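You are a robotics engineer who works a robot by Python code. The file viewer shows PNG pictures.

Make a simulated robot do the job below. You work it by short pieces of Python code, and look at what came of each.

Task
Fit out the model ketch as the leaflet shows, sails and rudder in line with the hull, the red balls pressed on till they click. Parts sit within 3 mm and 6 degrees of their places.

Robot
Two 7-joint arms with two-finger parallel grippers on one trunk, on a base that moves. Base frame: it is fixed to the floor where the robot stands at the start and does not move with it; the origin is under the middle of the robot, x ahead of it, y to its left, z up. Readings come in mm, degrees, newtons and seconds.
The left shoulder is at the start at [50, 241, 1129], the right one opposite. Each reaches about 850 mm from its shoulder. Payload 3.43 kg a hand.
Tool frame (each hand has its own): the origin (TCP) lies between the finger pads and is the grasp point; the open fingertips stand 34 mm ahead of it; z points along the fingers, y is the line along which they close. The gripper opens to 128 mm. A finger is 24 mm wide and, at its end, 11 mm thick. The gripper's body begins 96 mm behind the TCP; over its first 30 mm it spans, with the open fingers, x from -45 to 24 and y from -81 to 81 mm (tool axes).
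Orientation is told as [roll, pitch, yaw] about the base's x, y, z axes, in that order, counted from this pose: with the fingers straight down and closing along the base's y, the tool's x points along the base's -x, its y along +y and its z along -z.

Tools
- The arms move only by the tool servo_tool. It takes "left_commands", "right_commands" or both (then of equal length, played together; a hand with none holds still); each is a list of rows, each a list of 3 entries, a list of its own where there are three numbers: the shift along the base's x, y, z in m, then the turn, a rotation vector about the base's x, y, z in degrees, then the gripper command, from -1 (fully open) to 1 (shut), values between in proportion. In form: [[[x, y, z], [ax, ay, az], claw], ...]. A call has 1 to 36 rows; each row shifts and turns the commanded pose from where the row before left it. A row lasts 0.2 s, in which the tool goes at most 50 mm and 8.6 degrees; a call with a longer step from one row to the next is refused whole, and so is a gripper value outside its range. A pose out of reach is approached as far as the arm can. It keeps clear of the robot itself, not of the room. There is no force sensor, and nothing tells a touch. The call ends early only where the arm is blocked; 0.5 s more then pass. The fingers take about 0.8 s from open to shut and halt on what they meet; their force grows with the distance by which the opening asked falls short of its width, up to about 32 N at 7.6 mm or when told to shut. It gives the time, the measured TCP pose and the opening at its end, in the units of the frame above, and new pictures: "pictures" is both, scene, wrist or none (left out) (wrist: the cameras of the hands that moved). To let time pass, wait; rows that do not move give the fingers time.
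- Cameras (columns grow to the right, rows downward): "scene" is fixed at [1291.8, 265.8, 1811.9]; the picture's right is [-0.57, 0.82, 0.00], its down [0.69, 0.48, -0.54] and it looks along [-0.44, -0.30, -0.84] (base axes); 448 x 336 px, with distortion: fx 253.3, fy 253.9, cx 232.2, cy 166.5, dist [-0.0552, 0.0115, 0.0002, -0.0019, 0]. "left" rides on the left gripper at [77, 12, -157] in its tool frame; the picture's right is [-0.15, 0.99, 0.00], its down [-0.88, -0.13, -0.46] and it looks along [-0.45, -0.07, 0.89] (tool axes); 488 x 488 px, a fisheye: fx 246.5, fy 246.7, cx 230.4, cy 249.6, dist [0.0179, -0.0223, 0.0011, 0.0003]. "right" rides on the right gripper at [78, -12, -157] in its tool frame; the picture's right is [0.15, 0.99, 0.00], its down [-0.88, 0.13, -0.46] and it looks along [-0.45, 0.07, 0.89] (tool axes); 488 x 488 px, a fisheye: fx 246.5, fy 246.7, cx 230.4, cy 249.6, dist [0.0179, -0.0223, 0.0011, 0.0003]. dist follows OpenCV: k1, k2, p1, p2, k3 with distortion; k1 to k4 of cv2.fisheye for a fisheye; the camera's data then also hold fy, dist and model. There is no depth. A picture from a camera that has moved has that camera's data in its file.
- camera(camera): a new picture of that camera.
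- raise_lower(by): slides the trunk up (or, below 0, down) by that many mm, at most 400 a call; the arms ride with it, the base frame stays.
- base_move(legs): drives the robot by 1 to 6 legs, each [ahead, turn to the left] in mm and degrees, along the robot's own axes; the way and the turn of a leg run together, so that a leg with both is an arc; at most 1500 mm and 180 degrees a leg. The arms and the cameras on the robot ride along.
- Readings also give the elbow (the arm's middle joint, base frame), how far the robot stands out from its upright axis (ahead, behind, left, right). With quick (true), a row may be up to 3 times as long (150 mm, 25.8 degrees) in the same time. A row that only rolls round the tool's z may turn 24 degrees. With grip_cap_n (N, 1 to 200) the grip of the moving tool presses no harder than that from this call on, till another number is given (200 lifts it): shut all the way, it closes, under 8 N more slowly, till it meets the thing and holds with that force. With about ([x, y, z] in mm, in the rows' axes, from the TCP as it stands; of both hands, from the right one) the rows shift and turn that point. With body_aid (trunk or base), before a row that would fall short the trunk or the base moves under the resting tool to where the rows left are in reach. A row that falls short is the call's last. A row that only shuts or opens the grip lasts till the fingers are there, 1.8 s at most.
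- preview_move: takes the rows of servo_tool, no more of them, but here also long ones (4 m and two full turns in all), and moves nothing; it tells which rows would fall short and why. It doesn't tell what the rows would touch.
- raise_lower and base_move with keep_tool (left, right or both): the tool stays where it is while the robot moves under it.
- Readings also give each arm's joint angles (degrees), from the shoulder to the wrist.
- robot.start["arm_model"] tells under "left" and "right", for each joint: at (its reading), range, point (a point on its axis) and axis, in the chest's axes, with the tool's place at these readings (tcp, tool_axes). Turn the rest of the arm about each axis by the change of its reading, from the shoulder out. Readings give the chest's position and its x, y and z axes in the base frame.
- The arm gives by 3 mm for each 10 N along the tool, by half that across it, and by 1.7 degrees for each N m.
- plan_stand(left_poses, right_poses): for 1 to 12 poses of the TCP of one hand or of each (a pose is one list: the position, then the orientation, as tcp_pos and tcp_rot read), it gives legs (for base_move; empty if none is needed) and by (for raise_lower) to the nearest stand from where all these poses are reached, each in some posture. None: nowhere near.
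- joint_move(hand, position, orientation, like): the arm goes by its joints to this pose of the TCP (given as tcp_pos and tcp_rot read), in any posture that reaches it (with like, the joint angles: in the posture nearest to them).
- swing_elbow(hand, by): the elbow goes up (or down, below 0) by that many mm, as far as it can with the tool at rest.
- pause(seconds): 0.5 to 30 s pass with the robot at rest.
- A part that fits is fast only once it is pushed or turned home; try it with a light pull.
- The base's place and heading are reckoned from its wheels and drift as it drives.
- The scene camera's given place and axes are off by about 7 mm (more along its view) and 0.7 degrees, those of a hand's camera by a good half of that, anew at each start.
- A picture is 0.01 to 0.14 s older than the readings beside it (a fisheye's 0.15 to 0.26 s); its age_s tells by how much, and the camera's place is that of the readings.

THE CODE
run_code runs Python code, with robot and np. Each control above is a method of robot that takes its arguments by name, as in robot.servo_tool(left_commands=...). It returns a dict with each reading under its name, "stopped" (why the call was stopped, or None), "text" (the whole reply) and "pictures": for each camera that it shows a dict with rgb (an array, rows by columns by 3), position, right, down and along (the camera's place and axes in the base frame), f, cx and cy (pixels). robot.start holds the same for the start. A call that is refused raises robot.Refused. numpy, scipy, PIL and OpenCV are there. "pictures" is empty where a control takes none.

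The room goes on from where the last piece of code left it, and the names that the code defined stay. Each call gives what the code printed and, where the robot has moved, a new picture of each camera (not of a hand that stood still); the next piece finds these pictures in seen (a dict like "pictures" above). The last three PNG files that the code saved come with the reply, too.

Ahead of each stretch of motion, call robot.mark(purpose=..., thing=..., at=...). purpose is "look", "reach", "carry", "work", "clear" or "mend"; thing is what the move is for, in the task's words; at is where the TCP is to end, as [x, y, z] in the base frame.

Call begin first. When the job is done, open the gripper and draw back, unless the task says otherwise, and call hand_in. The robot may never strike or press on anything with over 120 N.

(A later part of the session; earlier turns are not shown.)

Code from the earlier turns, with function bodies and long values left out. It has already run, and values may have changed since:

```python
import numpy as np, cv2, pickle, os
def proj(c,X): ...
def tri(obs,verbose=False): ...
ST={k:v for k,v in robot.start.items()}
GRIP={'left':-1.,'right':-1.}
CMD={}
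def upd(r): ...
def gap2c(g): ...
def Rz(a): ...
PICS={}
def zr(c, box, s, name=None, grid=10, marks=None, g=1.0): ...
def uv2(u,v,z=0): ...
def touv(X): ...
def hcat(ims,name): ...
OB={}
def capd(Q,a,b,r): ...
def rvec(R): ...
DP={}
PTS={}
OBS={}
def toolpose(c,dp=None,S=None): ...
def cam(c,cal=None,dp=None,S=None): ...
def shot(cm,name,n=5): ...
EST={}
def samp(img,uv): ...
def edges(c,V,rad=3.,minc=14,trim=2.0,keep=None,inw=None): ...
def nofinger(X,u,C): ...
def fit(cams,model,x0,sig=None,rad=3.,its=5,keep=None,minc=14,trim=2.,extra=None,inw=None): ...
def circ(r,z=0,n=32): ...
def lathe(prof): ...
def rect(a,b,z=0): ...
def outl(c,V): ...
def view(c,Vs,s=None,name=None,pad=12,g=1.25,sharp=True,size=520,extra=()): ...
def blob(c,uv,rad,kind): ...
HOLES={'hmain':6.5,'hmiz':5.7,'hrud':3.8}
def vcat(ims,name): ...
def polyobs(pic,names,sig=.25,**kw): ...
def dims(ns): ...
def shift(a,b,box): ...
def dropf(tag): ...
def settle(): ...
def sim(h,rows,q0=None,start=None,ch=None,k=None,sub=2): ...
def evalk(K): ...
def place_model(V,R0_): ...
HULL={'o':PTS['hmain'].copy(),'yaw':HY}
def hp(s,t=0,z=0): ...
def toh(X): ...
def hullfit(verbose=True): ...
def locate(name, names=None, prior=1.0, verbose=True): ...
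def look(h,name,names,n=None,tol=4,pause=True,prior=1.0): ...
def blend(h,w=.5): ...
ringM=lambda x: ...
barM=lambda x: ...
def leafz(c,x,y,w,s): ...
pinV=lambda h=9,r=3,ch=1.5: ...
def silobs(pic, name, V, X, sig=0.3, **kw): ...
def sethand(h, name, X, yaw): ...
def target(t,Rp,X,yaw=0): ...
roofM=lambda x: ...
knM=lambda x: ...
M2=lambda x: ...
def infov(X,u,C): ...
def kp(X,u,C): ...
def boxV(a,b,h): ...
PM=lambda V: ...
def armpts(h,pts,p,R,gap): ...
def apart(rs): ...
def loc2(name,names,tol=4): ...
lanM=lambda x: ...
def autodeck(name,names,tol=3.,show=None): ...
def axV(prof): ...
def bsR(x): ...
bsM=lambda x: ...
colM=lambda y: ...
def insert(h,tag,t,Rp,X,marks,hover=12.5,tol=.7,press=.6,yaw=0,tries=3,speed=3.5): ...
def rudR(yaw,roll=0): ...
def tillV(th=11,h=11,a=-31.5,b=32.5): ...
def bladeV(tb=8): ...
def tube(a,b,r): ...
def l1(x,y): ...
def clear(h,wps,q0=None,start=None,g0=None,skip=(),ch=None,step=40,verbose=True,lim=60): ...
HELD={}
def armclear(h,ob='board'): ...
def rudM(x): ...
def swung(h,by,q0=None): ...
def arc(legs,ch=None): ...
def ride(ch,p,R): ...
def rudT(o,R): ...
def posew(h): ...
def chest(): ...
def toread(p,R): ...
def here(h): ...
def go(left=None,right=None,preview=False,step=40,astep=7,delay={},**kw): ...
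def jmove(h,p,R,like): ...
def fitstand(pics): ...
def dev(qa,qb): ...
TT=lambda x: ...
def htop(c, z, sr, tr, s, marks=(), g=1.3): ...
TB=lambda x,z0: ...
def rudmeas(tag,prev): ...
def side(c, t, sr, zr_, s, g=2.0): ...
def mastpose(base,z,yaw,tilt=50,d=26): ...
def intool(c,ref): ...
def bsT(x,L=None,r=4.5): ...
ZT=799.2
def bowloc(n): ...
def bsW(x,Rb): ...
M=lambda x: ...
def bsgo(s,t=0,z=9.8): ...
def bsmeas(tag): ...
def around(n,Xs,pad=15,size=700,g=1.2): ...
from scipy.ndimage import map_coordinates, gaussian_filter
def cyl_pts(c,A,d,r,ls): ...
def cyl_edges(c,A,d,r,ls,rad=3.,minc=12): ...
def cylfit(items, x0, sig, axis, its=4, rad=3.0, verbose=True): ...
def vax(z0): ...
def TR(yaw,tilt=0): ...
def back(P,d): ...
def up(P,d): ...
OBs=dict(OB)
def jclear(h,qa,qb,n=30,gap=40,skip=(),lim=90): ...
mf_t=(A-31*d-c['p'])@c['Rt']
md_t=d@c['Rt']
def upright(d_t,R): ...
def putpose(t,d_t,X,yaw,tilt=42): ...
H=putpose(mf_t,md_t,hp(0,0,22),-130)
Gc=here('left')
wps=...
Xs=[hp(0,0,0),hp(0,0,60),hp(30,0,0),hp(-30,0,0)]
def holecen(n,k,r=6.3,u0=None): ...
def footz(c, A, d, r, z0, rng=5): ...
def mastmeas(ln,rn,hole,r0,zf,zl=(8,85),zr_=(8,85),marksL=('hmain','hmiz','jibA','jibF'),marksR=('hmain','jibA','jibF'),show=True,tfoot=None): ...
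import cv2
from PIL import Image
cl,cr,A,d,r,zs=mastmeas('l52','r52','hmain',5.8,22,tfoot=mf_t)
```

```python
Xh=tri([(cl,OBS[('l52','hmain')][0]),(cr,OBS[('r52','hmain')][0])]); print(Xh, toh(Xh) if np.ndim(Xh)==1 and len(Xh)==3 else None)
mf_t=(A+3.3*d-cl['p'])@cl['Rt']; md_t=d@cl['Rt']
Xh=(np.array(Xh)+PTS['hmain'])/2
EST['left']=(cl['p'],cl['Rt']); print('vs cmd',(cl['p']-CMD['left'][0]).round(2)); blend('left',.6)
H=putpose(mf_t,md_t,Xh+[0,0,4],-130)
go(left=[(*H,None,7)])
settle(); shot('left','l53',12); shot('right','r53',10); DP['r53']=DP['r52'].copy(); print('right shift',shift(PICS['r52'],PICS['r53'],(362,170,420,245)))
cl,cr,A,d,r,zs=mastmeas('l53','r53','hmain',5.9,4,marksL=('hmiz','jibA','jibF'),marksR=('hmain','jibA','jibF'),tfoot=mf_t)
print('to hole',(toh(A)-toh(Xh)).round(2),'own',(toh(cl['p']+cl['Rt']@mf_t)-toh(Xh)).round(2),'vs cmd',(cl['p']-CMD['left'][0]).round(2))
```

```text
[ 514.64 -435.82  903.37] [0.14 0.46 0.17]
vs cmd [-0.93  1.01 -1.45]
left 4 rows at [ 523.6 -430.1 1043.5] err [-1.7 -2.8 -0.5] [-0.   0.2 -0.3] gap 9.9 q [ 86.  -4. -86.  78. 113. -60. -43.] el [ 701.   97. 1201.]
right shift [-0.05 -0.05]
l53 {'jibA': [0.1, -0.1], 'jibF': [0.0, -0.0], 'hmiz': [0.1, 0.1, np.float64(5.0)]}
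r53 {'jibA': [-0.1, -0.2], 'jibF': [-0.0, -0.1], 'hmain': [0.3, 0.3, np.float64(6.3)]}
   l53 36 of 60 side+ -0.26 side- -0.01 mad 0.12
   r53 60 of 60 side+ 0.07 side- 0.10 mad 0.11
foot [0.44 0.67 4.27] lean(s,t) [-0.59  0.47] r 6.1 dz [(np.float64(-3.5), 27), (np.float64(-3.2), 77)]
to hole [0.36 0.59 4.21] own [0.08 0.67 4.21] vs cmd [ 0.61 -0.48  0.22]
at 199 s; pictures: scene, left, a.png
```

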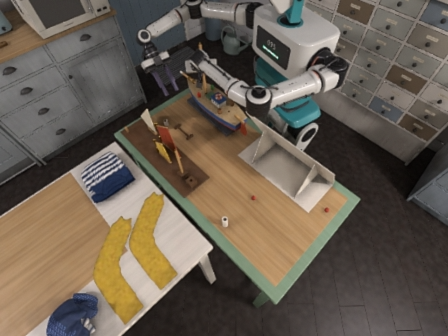

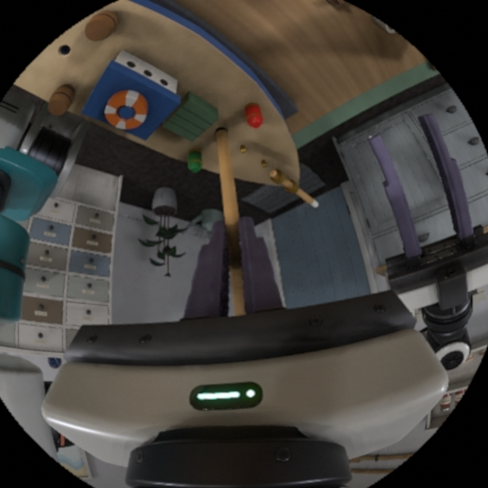

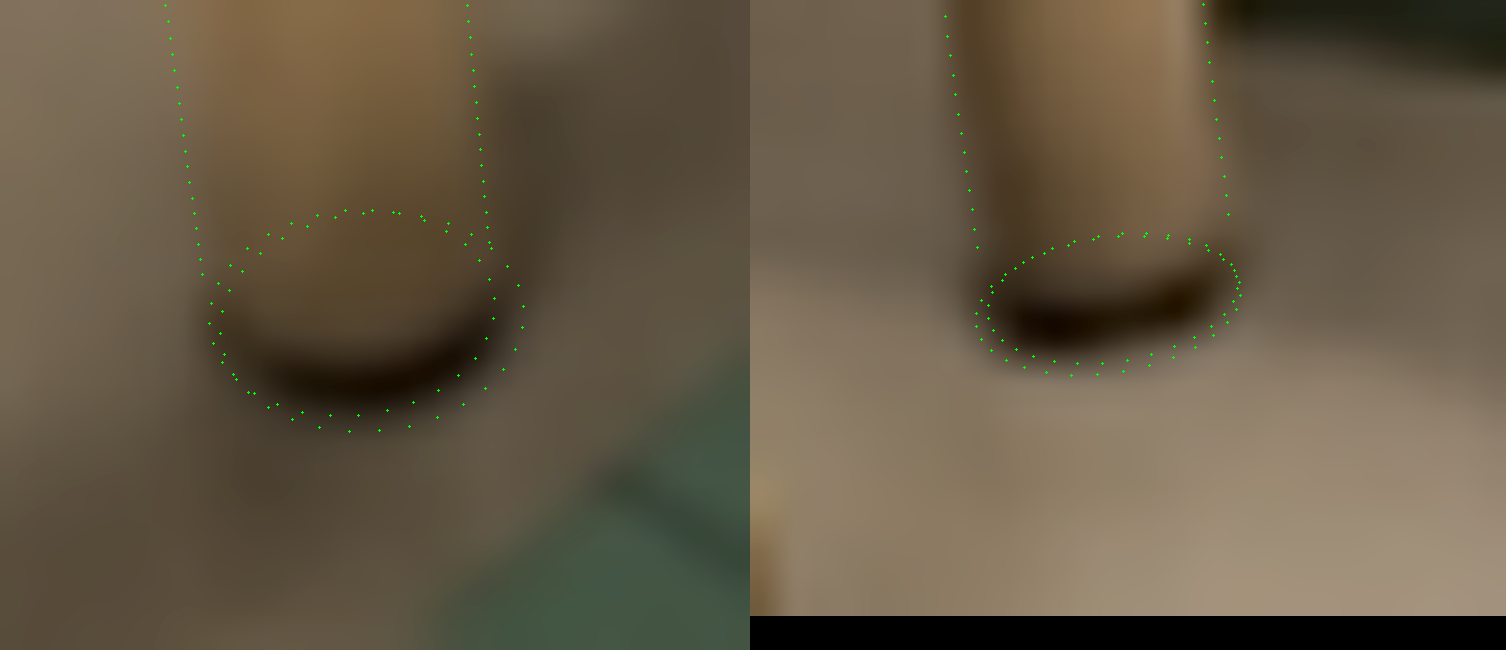

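```python
EST['left']=(cl['p'],cl['Rt']); blend('left',.6)
go(left=[(*putpose(mf_t,md_t,Xh+[0,0,-4],-130),None,2.5)])
settle(); shot('left','l54',12); shot('right','r54',10); DP['r54']=DP['r52'].copy(); print('right shift',shift(PICS['r52'],PICS['r54'],(362,170,420,245)))
cl,cr,A,d,r,zs=mastmeas('l54','r54','hmain',5.9,4,zl=(14,85),zr_=(14,85),marksL=('hmiz','jibA','jibF'),marksR=('jibA','jibF'),tfoot=mf_t)
print('to hole',(toh(A)-toh(Xh)).round(2),'own',(toh(cl['p']+cl['Rt']@mf_t)-toh(Xh)).round(2),'vs cmd',(cl['p']-CMD['left'][0]).round(2))
```

```text
left 5 rows at [ 526.3 -428.2 1036.1] err [ 1.  -0.9  0.1] [ 0.1  0.  -0.1] gap 9.9 q [ 85.  -4. -86.  78. 112. -60. -43.] el [ 699.   99. 1195.]
right shift [-0.   -0.01]
l54 {'jibA': [0.1, -0.1], 'jibF': [0.1, -0.1], 'hmiz': [0.0, 0.1, np.float64(5.0)]}
r54 {'jibA': [-0.0, -0.2], 'jibF': [0.1, 0.1]}
   l54 34 of 60 side+ -0.31 side- -0.06 mad 0.16
   r54 60 of 60 side+ 0.07 side- 0.07 mad 0.10
foot [-0.05  0.01 -3.76] lean(s,t) [-0.54  0.41] r 6.13 dz [(np.float64(3.8), 16), (np.float64(4.3), 53)]
to hole [-0.13 -0.06 -3.82] own [-0.71  0.22 -3.82] vs cmd [0.52 0.46 0.18]
at 200 s; pictures: scene, left, a.png
```

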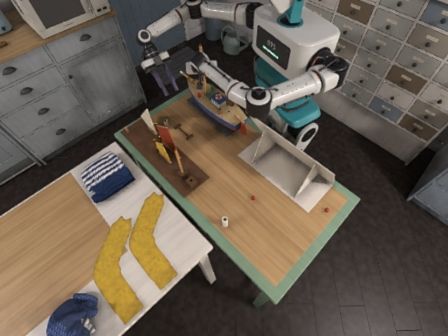

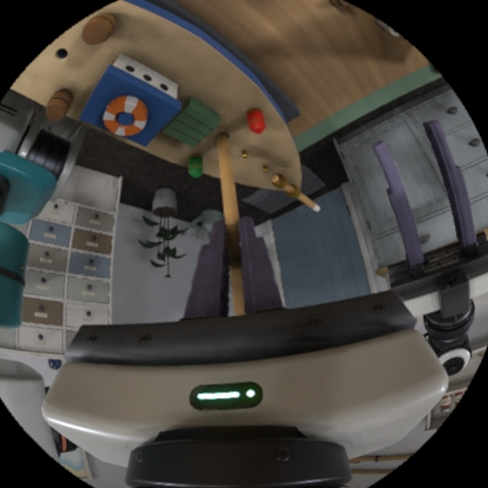

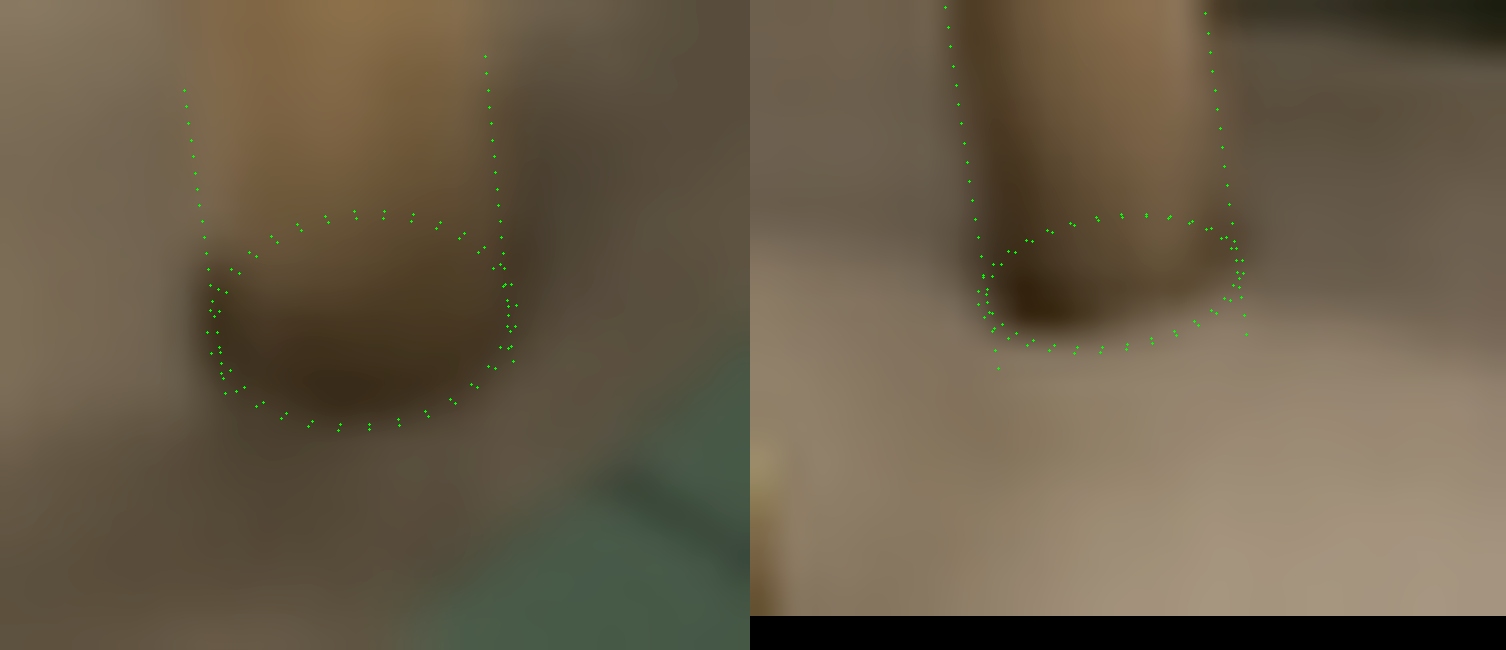

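```python
md_t=(md_t+2*d@cl['Rt'])/3; md_t/=np.linalg.norm(md_t); mf_t=(mf_t+(A-cl['p'])@cl['Rt'])/2
EST['left']=(cl['p'],cl['Rt']); blend('left',.5)
def lagcheck(h,name,marks,t,X):
    settle(); shot(h,name,8)
    for tol in(5,1.5): autodeck(name,list(marks),tol=tol); locate(name,prior=1.5,verbose=False)
    c=cam(name); print('part',(toh(c['p']+c['Rt']@t)-toh(X)).round(2),'vs cmd',(c['p']-CMD[h][0]).round(2),rvec(c['Rt']@CMD[h][1].T).round(2),'read',(posew(h)[0]-CMD[h][0]).round(1)); EST[h]=CMD[h]; return c
go(left=[(*putpose(mf_t,md_t,Xh+[0,0,-25],-130),None,4)])
c=lagcheck('left','l55',('hmiz','jibA','jibF'),mf_t,Xh)
```

```text
left 7 rows at [ 524.8 -429.1 1015. ] err [ 0.1 -1.3 -0.1] [ 0.1  0.  -0.2] gap 9.9 q [ 83.  -4. -88.  78. 111. -58. -44.] el [ 701.   98. 1186.]
part [ -0.38   0.03 -25.11] vs cmd [ 0.22  0.28 -0.11] [ 0.02  0.03 -0.2 ] read [ 0.1 -1.3 -0.1]
at 203 s; pictures: scene, left
```

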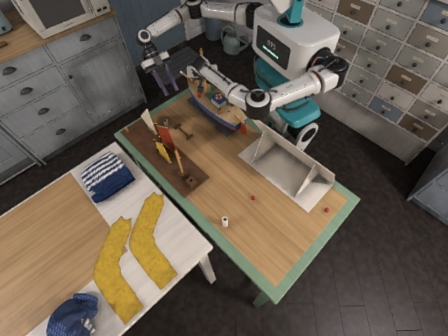

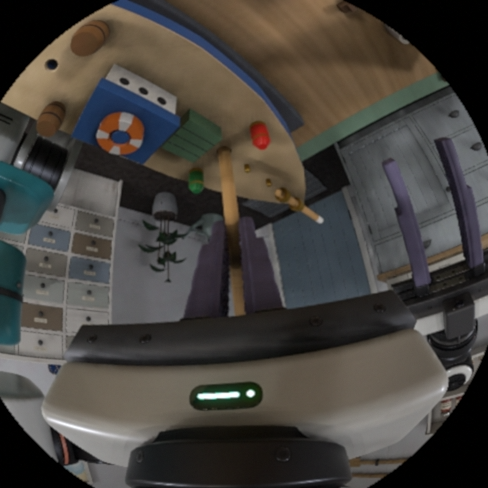

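```python
go(left=[(*putpose(mf_t,md_t,Xh+[0,0,-33],-130),None,2.5)])
c=lagcheck('left','l56',('hmiz','jibA','jibF'),mf_t,Xh)
shot('right','r56',8); print(shift(PICS['r52'],PICS['r56'],(362,170,420,245)))
```

```text
left 5 rows at [ 524.4 -428.  1014.8] err [-0.2 -0.2  7.7] [-0.1  0.2 -0. ] gap 9.9 q [ 82.  -4. -87.  77. 111. -58. -44.] el [ 698.   98. 1184.]
part [ -0.11   0.08 -25.96] vs cmd [0.54 0.52 6.98] [-0.19  0.17 -0.15] read [-0.2 -0.1  7.7]
[-0.12 -0.31]
at 204 s; pictures: scene
```

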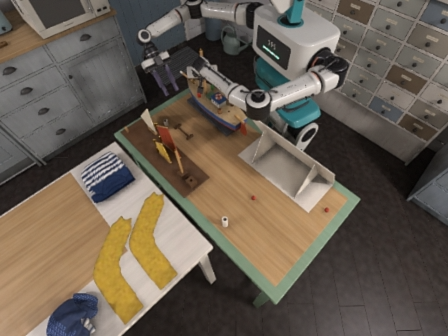

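```python
P=putpose(mf_t,md_t,Xh+[0,0,-26],-130)
robot.mark(purpose='clear',thing='main mast',at=back(P,50)[0].round().tolist())
go(left=[(*P,None,8),(*P,gap2c(36))]); HELD['left']=None
settle(); print(ST['left_finger_gap'])
OB['main']=np.array([hp(0,0,z) for z in range(0,256,4)])
def near(X,k=8,cams='lr'):
    res=[]
    for n in PICS:
        if n[0] not in cams: continue
        c=cam(n)
        if 'p' not in c: continue
        p=proj(c,X); d=np.linalg.norm(X-c['position'])
        if np.hypot(p[0]-240,p[1]-245)<240 and 0<p[0]<488 and 0<p[1]<285: res.append((round(d),n,p.round().astype(int).tolist()))
    return sorted(res)[:k]
print(near(PTS['slvS'],14)); print(near(PTS['slvL'],14))
X=PTS['slvS']; hcat([around(n,[X,X-[0,0,34]],pad=18,size=500) for n in('r49','r50','r48')],'a.png')
```

```text
left 1 rows at [ 524.1 -428.6 1013.7] err [-0.6 -0.8 -0.4] [ 0.1 -0.2 -0. ] gap 36.0 q [ 83.  -4. -88.  78. 111. -58. -44.] el [ 698.   96. 1188.]
36.0
[(317, 'r50', [174, 130]), (317, 'r52', [175, 129]), (317, 'r53', [175, 130]), (317, 'r54', [175, 129]), (317, 'r56', [174, 130]), (336, 'l45', [345, 61]), (336, 'l46', [345, 61]), (336, 'l47', [345, 61]), (336, 'l48', [345, 61]), (361, 'r15', [257, 224]), (361, 'r17', [258, 224]), (361, 'r18', [258, 224]), (361, 'r20', [258, 224]), (361, 'r22', [258, 224])]
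[(197, 'l23', [82, 223]), (197, 'l24', [85, 224]), (211, 'l19', [27, 152]), (228, 'l18', [46, 147]), (256, 'l6', [401, 258]), (256, 'l6b', [401, 258]), (345, 'l51', [422, 171]), (346, 'l50', [423, 172]), (350, 'l8', [297, 168]), (358, 'l30', [222, 176]), (377, 'l5', [343, 240]), (400, 'l49', [393, 159]), (530, 'l44', [398, 74]), (578, 'l37', [71, 274])]
at 206 s; pictures: scene, left, a.png
```

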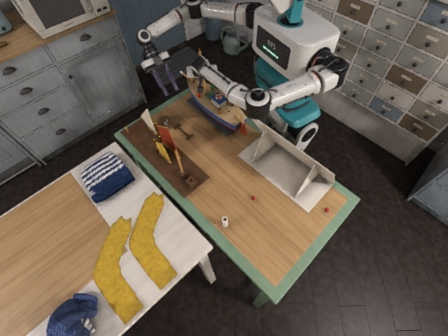

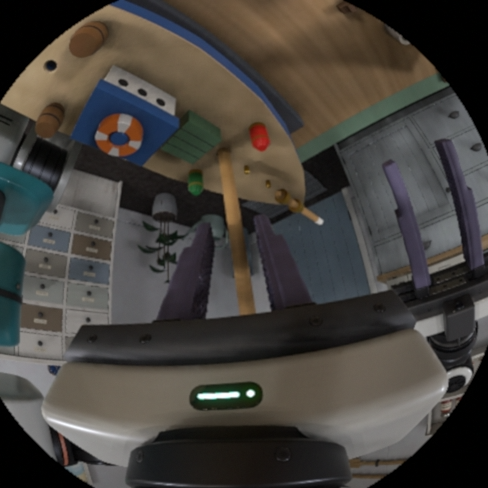

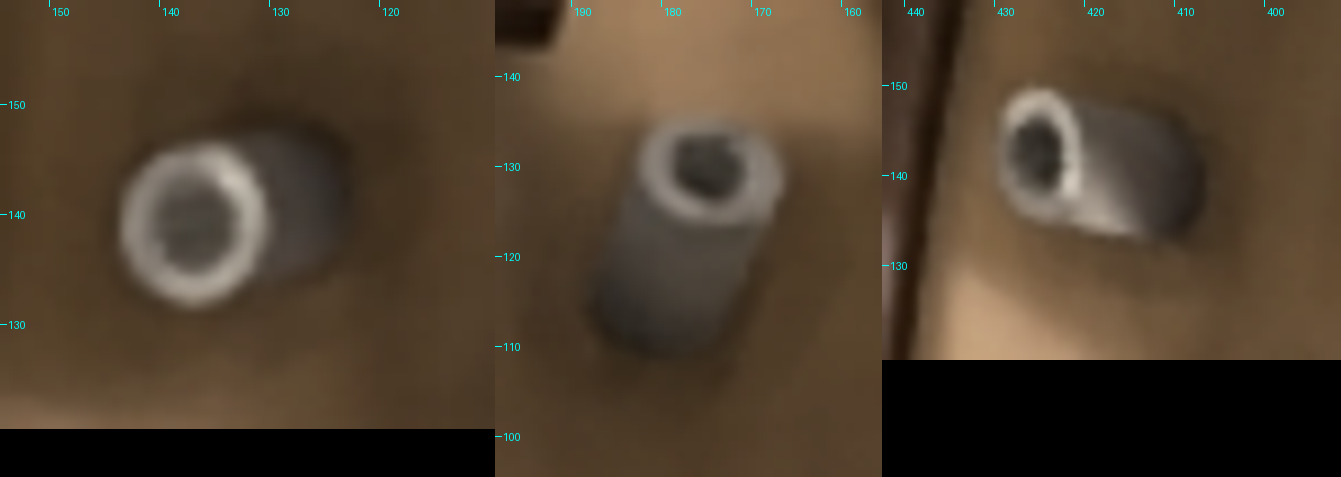

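```python
def slvV(x): return lathe([(x[3],0),(x[3],x[2])])+[x[0],x[1],ZT]
print(lathe([(10,0),(10,30)]).shape, lathe([(10,0),(10,30)]).min(0), lathe([(10,0),(10,30)]).max(0))
cs=[cam(n) for n in('r49','r52','r48','l46')]
xs,i=fit(cs,slvV,[737.4,-537.4,31,10],[3,3,3,2],minc=8); print(xs.round(2),i)
ims=[view(c,[slvV(xs)],size=380) for c in cs]
xi,i=fit(cs[:3],lambda x:circ(x[3])+x[:3],[xs[0],xs[1],ZT+xs[2],6],[2,2,2,1.5],rad=1.8); print(xi.round(2),i)
cs=[cam(n) for n in('l23','l51','l8','l30')]
xl,i=fit(cs,slvV,[1008,34.5,62,10.5],[3,3,3,2],minc=8); print(xl.round(2),i)
ims2=[view(c,[slvV(xl)],size=380) for c in cs]
xi2,i=fit([cs[0],cs[3]],lambda x:circ(x[3])+x[:3],[xl[0],xl[1],ZT+xl[2],7],[2,2,2,1.5],rad=2); print(xi2.round(2),i)
hcat(ims,'a.png'); hcat(ims2,'b.png')
```

```text
[0.03],
       [0.65],
       [0.28],
       [0.91],
       [0.53],
       [0.14],
       [0.73],
       [0.3 ],
       [0.86],
       [0.39],
       [0.92],
       [0.42],
       [0.92],
       [0.4 ],
       [0.88],
       [0.35],
       [0.82],
       [0.29],
       [0.76],
       [0.23],
       [0.7 ],
       [0.18],
       [0.66],
       [0.16],
       [0.67],
       [0.19],
       [0.73],
       [0.28],
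       [0.86],
       [0.45],
       [0.06],
       [0.69],
       [0.32],
       [0.95],
       [0.57],
       [0.18],
       [0.77],
       [0.35],
       [0.91],
       [0.45],
       [0.98],
       [0.5 ],
       [0.01],
       [0.5 ],
       [0.99],
       [0.47],
       [0.96]]), array([[ 76.82, 222.34],
       [ 77.  , 221.55],
       [ 77.05, 220.74],
       [ 76.98, 219.91],
       [ 76.96, 219.02],
       [ 77.42, 218.33],
       [ 77.79, 217.57],
       [ 78.33, 216.95],
       [ 78.81, 216.31],
       [ 79.32, 215.69],
       [ 80.02, 215.3 ],
       [ 80.62, 214.77],
       [ 81.27, 214.4 ],
       [ 81.93, 214.08],
       [ 82.69, 213.8 ],
       [ 83.44, 213.72],
       [ 84.24, 213.78],
       [ 84.99, 213.92],
       [ 85.62, 214.34],
       [ 86.35, 214.67],
       [ 86.91, 215.17],
       [ 87.68, 215.52],
       [ 88.33, 216.06],
       [ 88.77, 216.72],
       [ 89.26, 217.42],
       [ 89.63, 218.13],
       [ 89.82, 218.97],
       [ 89.95, 219.76],
       [ 90.05, 220.59],
       [ 90.08, 221.4 ],
       [ 90.08, 222.22],
       [ 90.02, 223.02],
       [ 89.88, 223.82],
       [ 89.83, 224.62],
       [ 89.6 , 225.41],
       [ 89.33, 226.16],
       [ 88.94, 226.88],
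       [ 88.56, 227.58],
       [ 88.18, 228.31],
       [ 87.59, 228.86],
       [ 87.03, 229.44],
       [ 86.41, 229.94],
       [ 85.74, 230.44],
       [ 84.95, 230.71],
       [ 84.14, 230.75],
       [ 83.35, 230.76],
       [ 82.54, 230.81],
       [ 81.76, 230.53],
       [ 81.08, 230.11],
       [ 80.53, 229.48],
       [ 80.16, 228.81],
       [ 79.61, 228.23],
       [ 79.22, 227.66],
       [ 78.53, 227.16],
       [ 78.  , 226.58],
       [ 77.17, 225.99],
       [ 76.95, 225.21],
       [ 76.72, 224.45],
       [ 76.73, 223.56],
       [ 76.82, 222.75]]), array([[-1.  , -0.03],
       [-1.  , -0.03],
       [-0.98, -0.18],
       [-0.98, -0.18],
       [-0.94, -0.33],
       [-0.94, -0.33],
       [-0.88, -0.48],
       [-0.88, -0.48],
       [-0.78, -0.63],
       [-0.78, -0.63],
       [-0.64, -0.77],
       [-0.64, -0.77],
       [-0.45, -0.89],
       [-0.22, -0.98],
       [-0.22, -0.98],
       [ 0.04, -1.  ],
       [ 0.04, -1.  ],
       [ 0.29, -0.96],
       [ 0.52, -0.86],
       [ 0.52, -0.86],
       [ 0.69, -0.72],
       [ 0.69, -0.72],
       [ 0.82, -0.57],
       [ 0.82, -0.57],
       [ 0.91, -0.41],
       [ 0.91, -0.42],
       [ 0.97, -0.26],
       [ 0.96, -0.26],
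       [ 0.99, -0.11],
       [ 0.99, -0.11],
       [ 1.  ,  0.04],
       [ 1.  ,  0.04],
       [ 0.98,  0.19],
       [ 0.98,  0.19],
       [ 0.94,  0.34],
       [ 0.94,  0.34],
       [ 0.87,  0.49],
       [ 0.87,  0.49],
       [ 0.77,  0.64],
       [ 0.77,  0.64],
       [ 0.62,  0.79],
       [ 0.62,  0.79],
       [ 0.42,  0.91],
       [ 0.18,  0.98],
       [ 0.18,  0.98],
       [-0.08,  1.  ],
       [-0.08,  1.  ],
       [-0.33,  0.94],
       [-0.54,  0.84],
       [-0.54,  0.84],
       [-0.71,  0.71],
       [-0.71,  0.71],
       [-0.83,  0.56],
       [-0.83,  0.56],
       [-0.91,  0.41],
       [-0.97,  0.26],
       [-0.97,  0.26],
       [-0.97,  0.26],
       [-0.99,  0.11],
       [-0.99,  0.11]]))), ({'position': array([ 892.33,   40.15, 1200.31]), 'right': array([-0.39, -0.92, -0.08]), 'down': array([-0.92,  0.39, -0.01]), 'along': array([ 0.04,  0.07, -1.  ]), 'f': 246.5, 'cx': 230.4, 'cy': 249.6, 'fy': 246.7, 'dist': array([ 0.02, -0.02,  0.  ,  0.  ]), 'model': 'fisheye', 'age_s': 0.166, 'rgb': array([[[1, 0, 1],
        [0, 0, 0],
        [1, 0, 0],
        ...,
        [0, 1, 1],
        [0, 0, 0],
        [0, 0, 0]],

       [[0, 0, 0],
        [0, 0, 1],
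        [1, 0, 0],
        ...,
        [1, 1, 1],
        [0, 0, 0],
        [0, 1, 1]],

       [[0, 0, 1],
        [0, 0, 1],
        [0, 0, 0],
        ...,
        [0, 0, 0],
        [0, 0, 1],
        [0, 1, 1]],

       ...,

       [[0, 0, 1],
        [0, 0, 0],
        [1, 1, 1],
        ...,
        [0, 0, 0],
        [0, 0, 0],
        [0, 0, 0]],

       [[1, 0, 0],
        [1, 0, 1],
        [0, 0, 0],
        ...,
        [0, 0, 0],
        [0, 0, 0],
        [1, 1, 0]],

       [[0, 0, 0],
        [1, 1, 0],
        [0, 1, 0],
        ...,
        [0, 0, 0],
        [0, 0, 0],
        [1, 1, 0]]], shape=(488, 488, 3), dtype=uint8), 'sd': np.float32(2.3062181), 'cam': 'left', 'name': 'l30', 'stand': 1, 'base': [295.0, -77.0, -22.5], 't': 102.2, 'tcp': array([ 899. ,   50.5, 1019.5]), 'R': array([[ 0.85, -0.26,  0.45],
       [-0.23, -0.97, -0.12],
       [ 0.47, -0.  , -0.88]]), 'gap': 14.7, 'q': [115.3, 68.6, -118.7, 115.0, -107.7, 65.4, 57.8], 'chest': (array([ 295. ,  -76.8, 1222.3]), array([[ 0.92,  0.38,  0.  ],
       [-0.38,  0.92,  0.  ],
       [ 0.  ,  0.  ,  1.  ]])), 'cmd': (array([ 900.,   50., 1020.]), array([[ 0.85, -0.26,  0.45],
       [-0.23, -0.97, -0.12],
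       [ 0.47,  0.  , -0.88]])), 'p': array([ 899.17,   50.66, 1019.28]), 'Rt': array([[ 0.85, -0.26,  0.45],
       [-0.23, -0.97, -0.12],
       [ 0.47, -0.  , -0.88]])}, 0, (array([ 7,  6,  5,  4,  3,  2,  2,  1,  0, 31, 30, 29, 28, 27, 26, 25, 24, 23, 22, 21, 21, 20, 19, 18, 17, 16, 15, 14, 13, 12, 11, 11, 10,  9,  8],
      dtype=int32), array([ 6,  5,  4,  3,  2,  1,  1,  0, 31, 30, 29, 28, 27, 26, 25, 24, 23, 22, 21, 20, 20, 19, 18, 17, 16, 15, 14, 13, 12, 11, 10, 10,  9,  8,  7],
      dtype=int32), array([[0.36],
       [0.31],
       [0.26],
       [0.19],
       [0.12],
       [0.03],
       [0.94],
       [0.84],
       [0.74],
       [0.64],
       [0.55],
       [0.46],
       [0.38],
       [0.31],
       [0.25],
       [0.2 ],
       [0.16],
       [0.11],
       [0.07],
       [0.01],
       [0.94],
       [0.87],
       [0.78],
       [0.68],
       [0.58],
       [0.47],
       [0.36],
       [0.26],
       [0.16],
       [0.08],
       [0.  ],
       [0.94],
       [0.88],
       [0.84],
       [0.79]]), array([[217.54, 177.04],
       [217.45, 176.26],
       [217.56, 175.47],
       [217.73, 174.67],
       [218.17, 173.98],
       [218.65, 173.3 ],
       [219.23, 172.74],
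       [219.91, 172.24],
       [220.77, 172.12],
       [221.6 , 172.07],
       [222.4 , 172.19],
       [223.16, 172.32],
       [223.9 , 172.57],
       [224.47, 173.08],
       [225.  , 173.6 ],
       [225.46, 174.15],
       [225.79, 174.8 ],
       [226.23, 175.46],
       [226.28, 176.22],
       [226.13, 176.97],
       [225.59, 177.63],
       [225.2 , 178.2 ],
       [224.76, 178.72],
       [224.36, 179.3 ],
       [223.76, 179.67],
       [223.1 , 179.95],
       [222.4 , 180.03],
       [221.72, 180.05],
       [221.02, 180.04],
       [220.36, 179.84],
       [219.71, 179.6 ],
       [218.98, 179.23],
       [218.59, 178.61],
       [218.13, 178.08],
       [217.73, 177.45]]), array([[-1.  ,  0.1 ],
       [-0.99, -0.11],
       [-0.95, -0.3 ],
       [-0.87, -0.49],
       [-0.77, -0.64],
       [-0.63, -0.78],
       [-0.63, -0.78],
       [-0.48, -0.88],
       [-0.31, -0.95],
       [-0.13, -0.99],
       [ 0.05, -1.  ],
       [ 0.24, -0.97],
       [ 0.42, -0.91],
       [ 0.59, -0.81],
       [ 0.74, -0.67],
       [ 0.86, -0.5 ],
       [ 0.95, -0.31],
       [ 0.99, -0.11],
       [ 0.99,  0.1 ],
       [ 0.95,  0.3 ],
       [ 0.95,  0.3 ],
       [ 0.88,  0.48],
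       [ 0.77,  0.64],
       [ 0.63,  0.77],
       [ 0.48,  0.88],
       [ 0.31,  0.95],
       [ 0.13,  0.99],
       [-0.06,  1.  ],
       [-0.25,  0.97],
       [-0.43,  0.9 ],
       [-0.6 ,  0.8 ],
       [-0.6 ,  0.8 ],
       [-0.75,  0.66],
       [-0.87,  0.49],
       [-0.95,  0.3 ]])))]}
at 206 s; pictures: a.png, b.png
```

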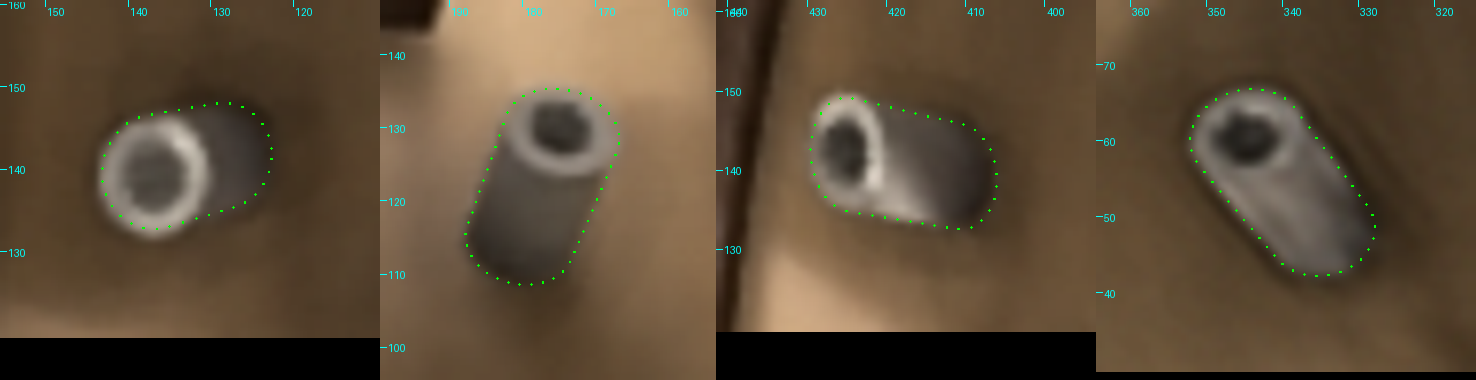

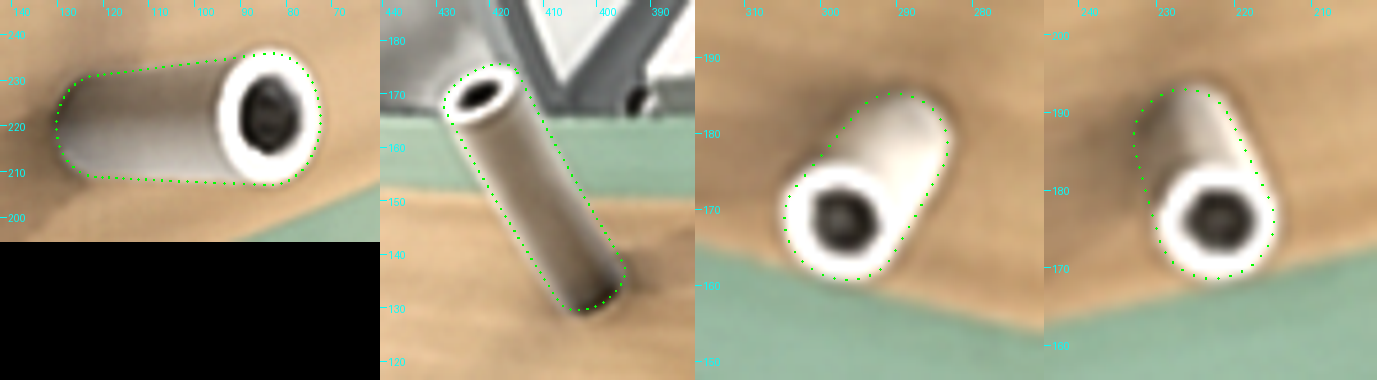

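```python
print(xs.round(1),xi.round(1),xl.round(1),xi2.round(1))
MB2=np.array([927.8,-257.0])
G2=mastpose(MB2,925,-5,42,20); pre2=up(back(G2,50),8)
wl=[(*up(back(P,45),15),gap2c(40),22),(uv2(800,-185,1075),TR(-62,42),None),(*pre2,gap2c(34))]
o3=clear('left',wl+[(*G2,None)],lim=70)
SS=xs[:2]; GS=mastpose(SS,ZT+22,50,40,22); preS=up(back(GS,45),12)
wr=[(*preS,gap2c(44))]
o5=clear('right',wr+[(*GS,None)],skip=('slvS',),lim=70)
print('lowest',min((GS[0]+GS[1]@[x,0,34])[2] for x in(-12,12))-ZT)
print(go(left=wl,right=wr,preview=True))
OB['miz']=np.array([hp(-180,0,z) for z in range(0,176,4)])
for hd in(125,140,155):
    PS=mastpose(hp(-180,0,0),903+22,hd,40,22)
    o6=clear('right',[(*up(GS,120),1),(*mastpose(uv2(760,-290,0),1090,95,40),None),(*up(PS,185),None),(*PS,None)],q0=o5[-1][0],start=GS,skip=('slvS',),lim=70)
OB['miz']=OBs['miz']
```

```text
[ 737.4 -537.6   32.    10. ] [ 737.2 -537.3  832.1    5.8] [1008.7   34.    61.5   10.9] [1008.5   35.   859.1    6.6]
left 23 rows; end q [  90.   16. -109.   83.   47.  -66.   92.] elbow [ 717.  204. 1213.] maxerr 0.0 margins [67. 20. 38. 38. 49. 43. 78.] 
    {'board': (53, 'cam', 16), 'miz': (15, 'fing', 22), 'red': (49, 'fing', 17), 'lanterns': (63, 'fing', 0), 'main': (16, 'fing', 0)}
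right 8 rows; end q [ 70.  52. -96.  70. 127. -41. -68.] elbow [ 445. -538. 1147.] maxerr 0.0 margins [86. 75. 51. 68. 35. 37. 84.] 
    {'jib': (45, 'fing', 7), 'deck': (53, 'body', 7)}
lowest 5.094015366333792
hands apart (93, 0, 'body', 0)
22 rows: every row is in reach
True
right 21 rows; end q [ 81.  43. -97. 106. 120. -70. -84.] elbow [ 496. -513. 1182.] maxerr 0.0 margins [71. 66. 49. 35. 27. 27. 88.] 
    {'miz': (0, 'fing', 20), 'jib': (47, 'fing', 0), 'deck': (2, 'fing', 20), 'cabin': (6, 'fing', 20), 'barrels': (8, 'fing', 20), 'rudderP': (27, 'fing', 20), 'main': (8, 'fore', 20)}
right 22 rows; end q [ 81.  35. -96.  98. 121. -81. -95.] elbow [ 527. -484. 1177.] maxerr 0.0 margins [72. 58. 49. 43. 26. 21. 77.] 
    {'miz': (0, 'fing', 21), 'jib': (47, 'fing', 0), 'deck': (2, 'fing', 21), 'cabin': (9, 'fing', 21), 'barrels': (11, 'fing', 21), 'rudderP': (28, 'fing', 21), 'main': (13, 'fore', 21)}
right 24 rows; end q [  84.   27. -100.   92.  123.  -88. -106.] elbow [ 557. -450. 1189.] maxerr 0.0 margins [70. 50. 47. 49. 25. 13. 66.] 
    {'miz': (0, 'fing', 23), 'jib': (47, 'fing', 0), 'deck': (2, 'fing', 23), 'cabin': (14, 'fing', 23), 'barrels': (11, 'fing', 23), 'rudderP': (31, 'fing', 23), 'main': (11, 'fore', 23)}
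at 206 s; pictures: scene
```

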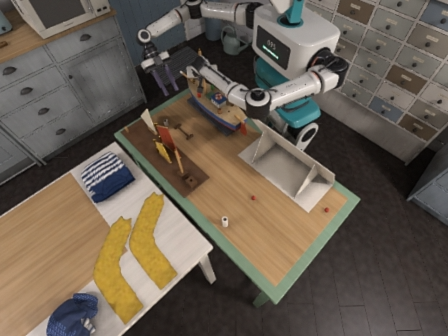

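```python
OB['miz']=np.array([[*MB2,z] for z in range(800,1010,4)],float)
GS=mastpose(SS,ZT+25,50,43,22); preS=up(back(GS,32),8); wr=[(*preS,gap2c(40))]
o5=clear('right',wr+[(*GS,None)],skip=('slvS',),lim=70)
pre2=up(back(G2,34),4); wl[-1]=(*pre2,gap2c(32))
o3=clear('left',wl+[(*G2,None)],lim=70)
robot.mark(purpose='reach',thing='mizzen mast',at=G2[0].round().tolist())
go(left=wl,right=wr,delay={'right':8})
settle(); shot('left','l57',10); shot('right','r57',8)
c=cam('l57'); x=cylfit([(c,np.linspace(8,120,30))],[*MB2,0,0,4.8],[3,3,.3,.3,.5],vax(836)); print(x.round(2)); xz57=x
c=cam('r57'); x,i=fit([c],lambda x:slvV([x[0],x[1],32,10]),xs[:2],[3,3],minc=8); print(x.round(2),i['mad']); xs57=x
hcat([view(c,[slvV([*x,32,10])],size=500)],'a.png')
```

```text
right 7 rows; end q [ 68.  53. -94.  70. 131. -41. -73.] elbow [ 439. -540. 1143.] maxerr 0.0 margins [87. 76. 53. 68. 33. 38. 84.] 
    {'jib': (46, 'fing', 6), 'deck': (50, 'body', 6)}
left 23 rows; end q [  89.   16. -109.   83.   47.  -66.   91.] elbow [ 717.  204. 1212.] maxerr 0.0 margins [67. 20. 38. 39. 49. 46. 80.] 
    {'board': (54, 'cam', 16), 'miz': (12, 'fing', 20), 'red': (44, 'fing', 17), 'lanterns': (63, 'fing', 0), 'main': (16, 'fing', 0)}
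left 22 rows at [ 893.3 -248.1  970.6] err [ 0.3 -0.7  1.5] [ 0.3 -0.1  0.1] gap 32.0 q [  92.   18. -107.   91.   48.  -71.   93.] el [ 721.  215. 1225.]
right 22 rows at [ 709.1 -559.9  871.3] err [ 0.1  1.1 -0.4] [ 0.1  0.  -0.1] gap 39.8 q [ 71.  58. -95.  74. 130. -43. -71.] el [ 416. -550. 1163.]
   l57 59 of 60 side+ 0.01 side- 0.02 mad 0.15
[ 927.81 -257.41    0.06    0.02    4.63]
[ 738.15 -536.22] 0.23
at 211 s; pictures: scene, right, left, a.png
```

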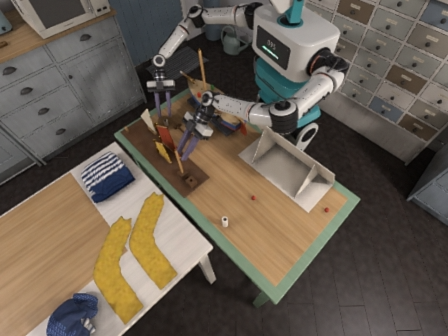

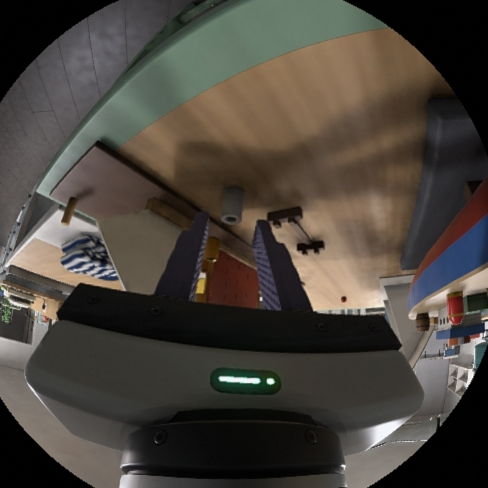

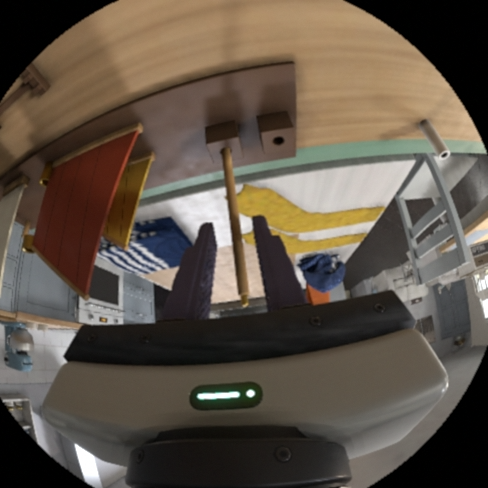

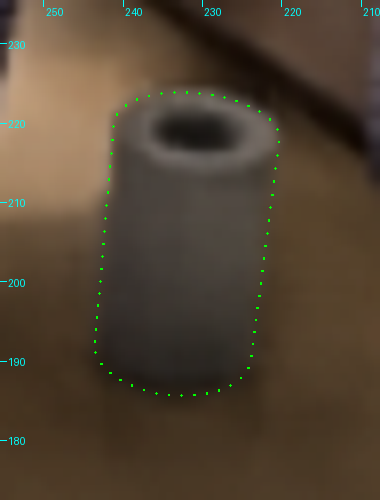

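```python
SS=np.array([737.8,-536.8]); GS=mastpose(SS,ZT+25,50,43,22); MB2=np.array([927.8,-257.3]); G2=mastpose(MB2,925,-5,42,20)
for h,n in(('left','l57'),('right','r57')): EST[h]=toolpose(PICS[n]); blend(h,.4)
go(left=[(*G2,gap2c(22),14)],right=[(*GS,gap2c(32),14)])
settle(); shot('left','l58',10); shot('right','r58',8)
c=cam('l58'); x=cylfit([(c,np.linspace(8,65,25))],[*MB2,0,0,4.8],[3,3,.3,.3,.5],vax(836)); print(x.round(2),'mast in tool',(np.array([x[0],x[1],925])-c['p'])@c['Rt'])
c=cam('r58'); print('sleeve in tool',(np.array([*SS,ZT+25])-c['p'])@c['Rt'])
hcat([view(c,[slvV([*SS,32,10])],size=600,pad=20,g=1.6)],'a.png')
```

```text
left 4 rows at [ 914.  -255.   941.1] err [-0.9 -1.3  1.2] [ 0.   0.1 -0. ] gap 22.2 q [  89.   16. -108.   84.   46.  -66.   91.] el [ 719.  205. 1211.]
right 4 rows at [ 727.6 -546.1  840.3] err [1.4 0.2 0. ] [ 0.1  0.  -0.1] gap 32.6 q [ 67.  52. -94.  69. 131. -41. -74.] el [ 438. -539. 1143.]
   l58 43 of 50 side+ 0.03 side- -0.01 mad 0.14
[ 927.81 -257.48   -0.02   -0.1     4.73] mast in tool [ 0.76  1.08 20.29]
sleeve in tool [ 1.53  0.75 21.21]
at 213 s; pictures: scene, right, left, a.png
```

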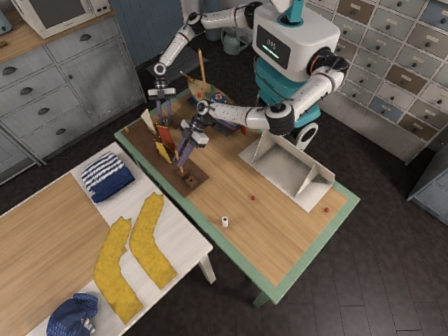

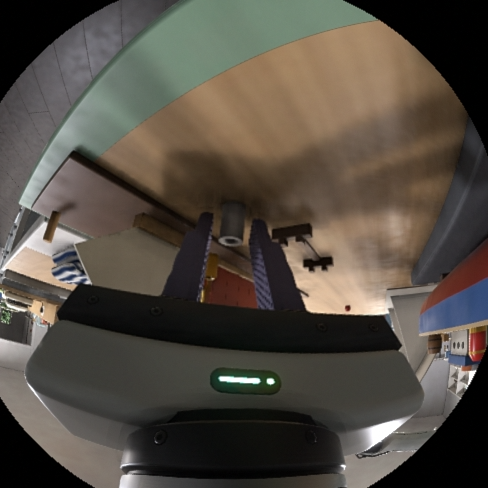

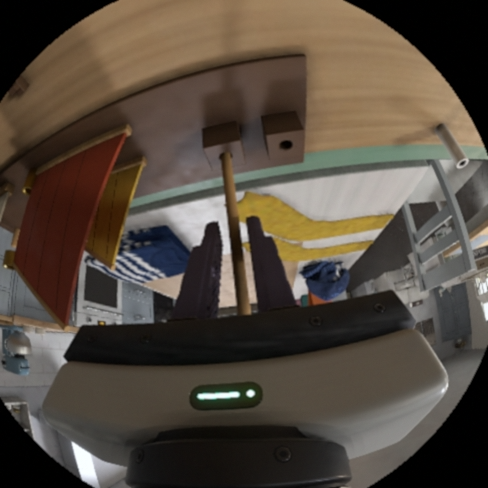

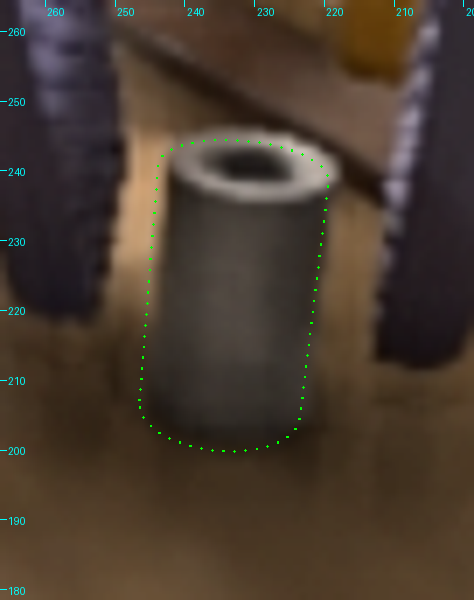

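```python
r_=upd(robot.servo_tool(left_commands=[[[0,0,0],[0,0,0],1]],right_commands=[[[0,0,0],[0,0,0],1]])); GRIP['left']=GRIP['right']=1; HELD['left']=10; HELD['right']=20
settle(); print(ST['left_finger_gap'],ST['right_finger_gap']); shot('left','l59',10); shot('right','r59',10)
c=cam('l59'); x=cylfit([(c,np.linspace(8,62,25))],[*MB2,0,0,4.8],[1,1,.5,.5,.5],vax(836)); print(x.round(2))
A,d,r=vax(836)(x); zf_t=(A-27.7*d-c['p'])@c['Rt']; zd_t=d@c['Rt']; print(zf_t,zd_t,'main was',mf_t,md_t)
c=cam('r59'); hcat([view(c,[slvV([*SS,32,10])],size=600,pad=20,g=1.6),zr(PICS['l59'],(190,110,280,330),3,g=1.4)],'a.png')
H2=putpose(zf_t,zd_t,PTS['hmiz']+[0,0,22],-150)
Gc=here('left'); Gr=here('right')
wl=[(*up(Gc,50),None,13),(uv2(870,-100,1060),TR(-25,42),None,30),(uv2(740,-185,1095),TR(-85,42),None),(*up(H2,40),None),(*H2,None,20)]
OB.pop('miz',None); OB.pop('slvS',None)
o=clear('left',wl,lim=80); Fp=np.array([x[2]+x[3]@zf_t for x in o])
print({nm:round(m) for nm,Q in OB.items() for m in [min(capd(Q,f,f+[0,0,200],5).min() for f in Fp)] if m<60})
for WR in[(uv2(705,-350,1060),TR(138,43)),(uv2(740,-330,1060),TR(112,43))]:
    wr=[(*up(Gr,50),None,20),(uv2(775,-385,980),TR(85,43),None),(*WR,None)]
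    o2=clear('right',wr,lim=80); go(left=wl,right=wr,preview=True,delay={'right':6})
    cc=dict(cam('r59')); M=WR[1]@cc['Rt'].T
    for k in('right','down','along'): cc[k]=M@cc[k]
    cc['position']=WR[0]+M@(cc['position']-cc['p']); v=touv(cc['position'])-touv(PTS['hmiz'])
    print('hole px',proj(cc,PTS['hmiz']).round(),'up90',proj(cc,PTS['hmiz']+[0,0,70]).round(),'dir',np.degrees(np.arctan2(-v[1],-v[0])).round(),'dist',np.linalg.norm(v).round(),'elev',np.degrees(np.arctan2(v[2],np.hypot(*v[:2]))).round())
```

```text
7.7 18.0
   l59 47 of 50 side+ -0.08 side- -0.01 mad 0.20
[ 927.64 -257.77    0.     -0.28    4.92]
[ 79.14   0.46 106.94] [-0.67 -0.   -0.74] main was [ 82.83   0.25 109.67] [-0.67 -0.   -0.74]
left 29 rows; end q [ 86.  20. -83.  97. 124. -76. -64.] elbow [ 716.  226. 1204.] maxerr 0.0 margins [67. 40. 39. 33. 37. 37. 81.] 
    {'board': (63, 'cam', 8), 'red': (53, 'body', 0)}
{'deck': 14, 'cabin': 35, 'barrels': 28, 'rudderP': 43}
right 17 rows; end q [  96.   36. -100.   58.  133. -113. -122.] elbow [ 528. -487. 1247.] maxerr 0.0 margins [74. 59. 47. 55. 31.  2. 50.] 
    {'jib': (52, 'fing', 2), 'deck': (54, 'body', 0)}
hands apart (145, 0, 'body', 28)
29 rows: every row is in reach
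hole px [187. 200.] up90 [180. 236.] dir 129.0 dist 448.0 elev 30.0
right 13 rows; end q [ 91.  42. -90.  64. 133. -99. -98.] elbow [ 503. -511. 1227.] maxerr 0.0 margins [79. 65. 52. 62. 31. 16. 74.] 
    {'jib': (52, 'fing', 2), 'deck': (54, 'body', 0)}
hands apart (133, 0, 'fing', 28)
29 rows: every row is in reach
hole px [264. 211.] up90 [262. 247.] dir 124.0 dist 455.0 elev 29.0
at 214 s; pictures: scene, right, left, a.png
```

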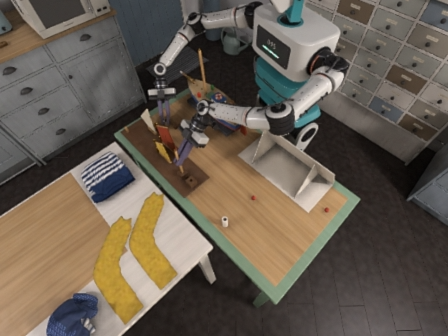

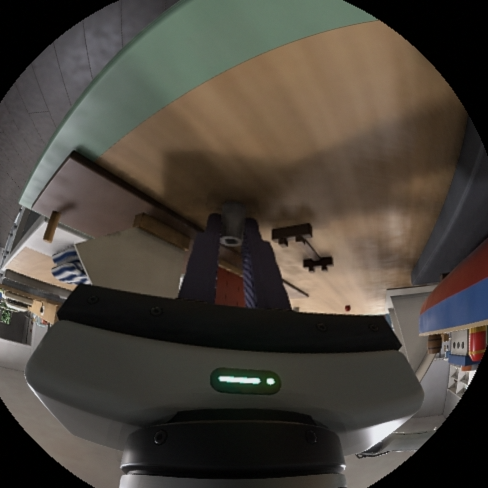

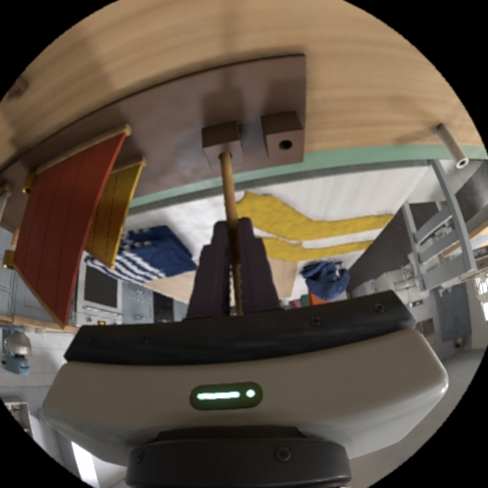

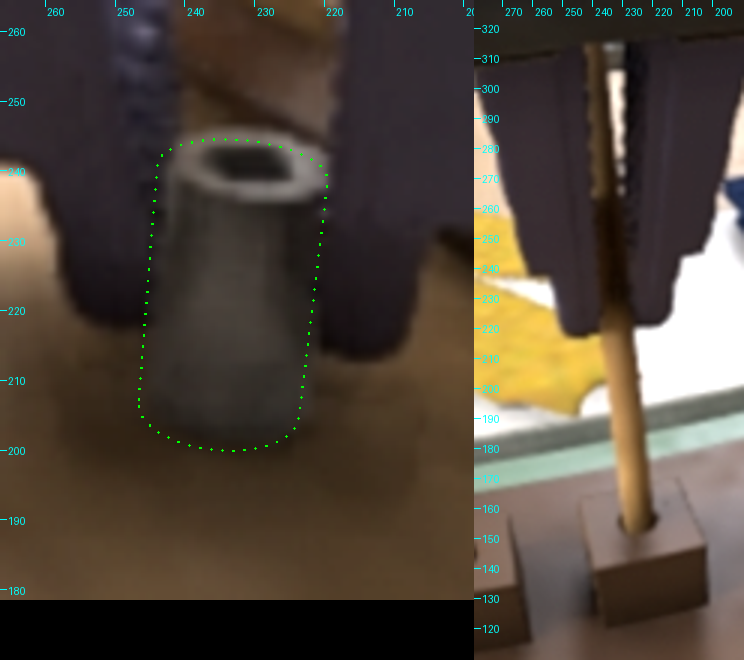

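```python
def camat(ref,P_):
    cc=dict(cam(ref)); M=P_[1]@cc['Rt'].T
    for k in('right','down','along'): cc[k]=M@cc[k]
    cc['position']=P_[0]+M@(cc['position']-cc['p']); cc['p'],cc['Rt']=P_; return cc
for WR in[(uv2(665,-290,1040),TR(143,43)),(uv2(670,-290,1020),TR(142,35)),(uv2(745,-255,1020),TR(105,40)),(uv2(750,-265,1000),TR(105,35))]:
    wr=[(*up(Gr,50),None,20),(uv2(775,-370,970),TR(85,43),None),(*WR,None)]
    o2=clear('right',wr,lim=80); go(left=wl,right=wr,preview=True,delay={'right':12})
    cc=camat('r59',WR); v=touv(cc['position'])-touv(PTS['hmiz'])
    print('hole px',proj(cc,PTS['hmiz']).round(),'up70',proj(cc,PTS['hmiz']+[0,0,70]).round(),'dir',np.degrees(np.arctan2(-v[1],-v[0])).round(),'dist',np.linalg.norm(v).round(),'elev',np.degrees(np.arctan2(v[2],np.hypot(*v[:2]))).round())
```

```text
right 17 rows; end q [  92.   39.  -96.   77.  132. -105. -113.] elbow [ 517. -499. 1231.] maxerr 0.0 margins [78. 62. 51. 65. 32. 10. 59.] 
    {'jib': (52, 'fing', 2), 'deck': (54, 'body', 0), 'cabin': (76, 'fing', 16), 'lanterns': (72, 'fing', 13), 'main': (64, 'fing', 16)}
hands apart (63, 0, 'body', 28)
29 rows: every row is in reach
hole px [186. 186.] up70 [177. 228.] dir 133.0 dist 374.0 elev 33.0
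right 17 rows; end q [  91.   41.  -94.   83.  124. -100. -110.] elbow [ 509. -506. 1228.] maxerr 0.0 margins [79. 64. 52. 61. 32. 15. 62.] 
    {'jib': (52, 'fing', 2), 'deck': (54, 'body', 0), 'cabin': (63, 'fing', 16), 'lanterns': (63, 'fing', 14), 'main': (58, 'body', 16)}
hands apart (52, 0, 'body', 28)
29 rows: every row is in reach
hole px [186. 217.] up70 [177. 259.] dir 133.0 dist 370.0 elev 34.0
right 12 rows; end q [ 88.  42. -91.  78. 129. -82. -84.] elbow [ 506. -509. 1215.] maxerr 0.0 margins [82. 65. 52. 65. 32. 33. 83.] 
    {'jib': (52, 'fing', 2), 'deck': (54, 'body', 0)}
hands apart (96, 0, 'body', 28)
29 rows: every row is in reach
hole px [305. 220.] up70 [307. 264.] dir 128.0 dist 383.0 elev 30.0
right 12 rows; end q [ 88.  41. -93.  78. 125. -80. -84.] elbow [ 508. -506. 1216.] maxerr 0.0 margins [82. 64. 52. 65. 32. 35. 84.] 
    {'jib': (52, 'fing', 2), 'deck': (54, 'body', 0)}
hands apart (103, 0, 'body', 28)
29 rows: every row is in reach
hole px [303. 245.] up70 [305. 289.] dir 128.0 dist 384.0 elev 29.0
at 214 s; pictures: scene
```

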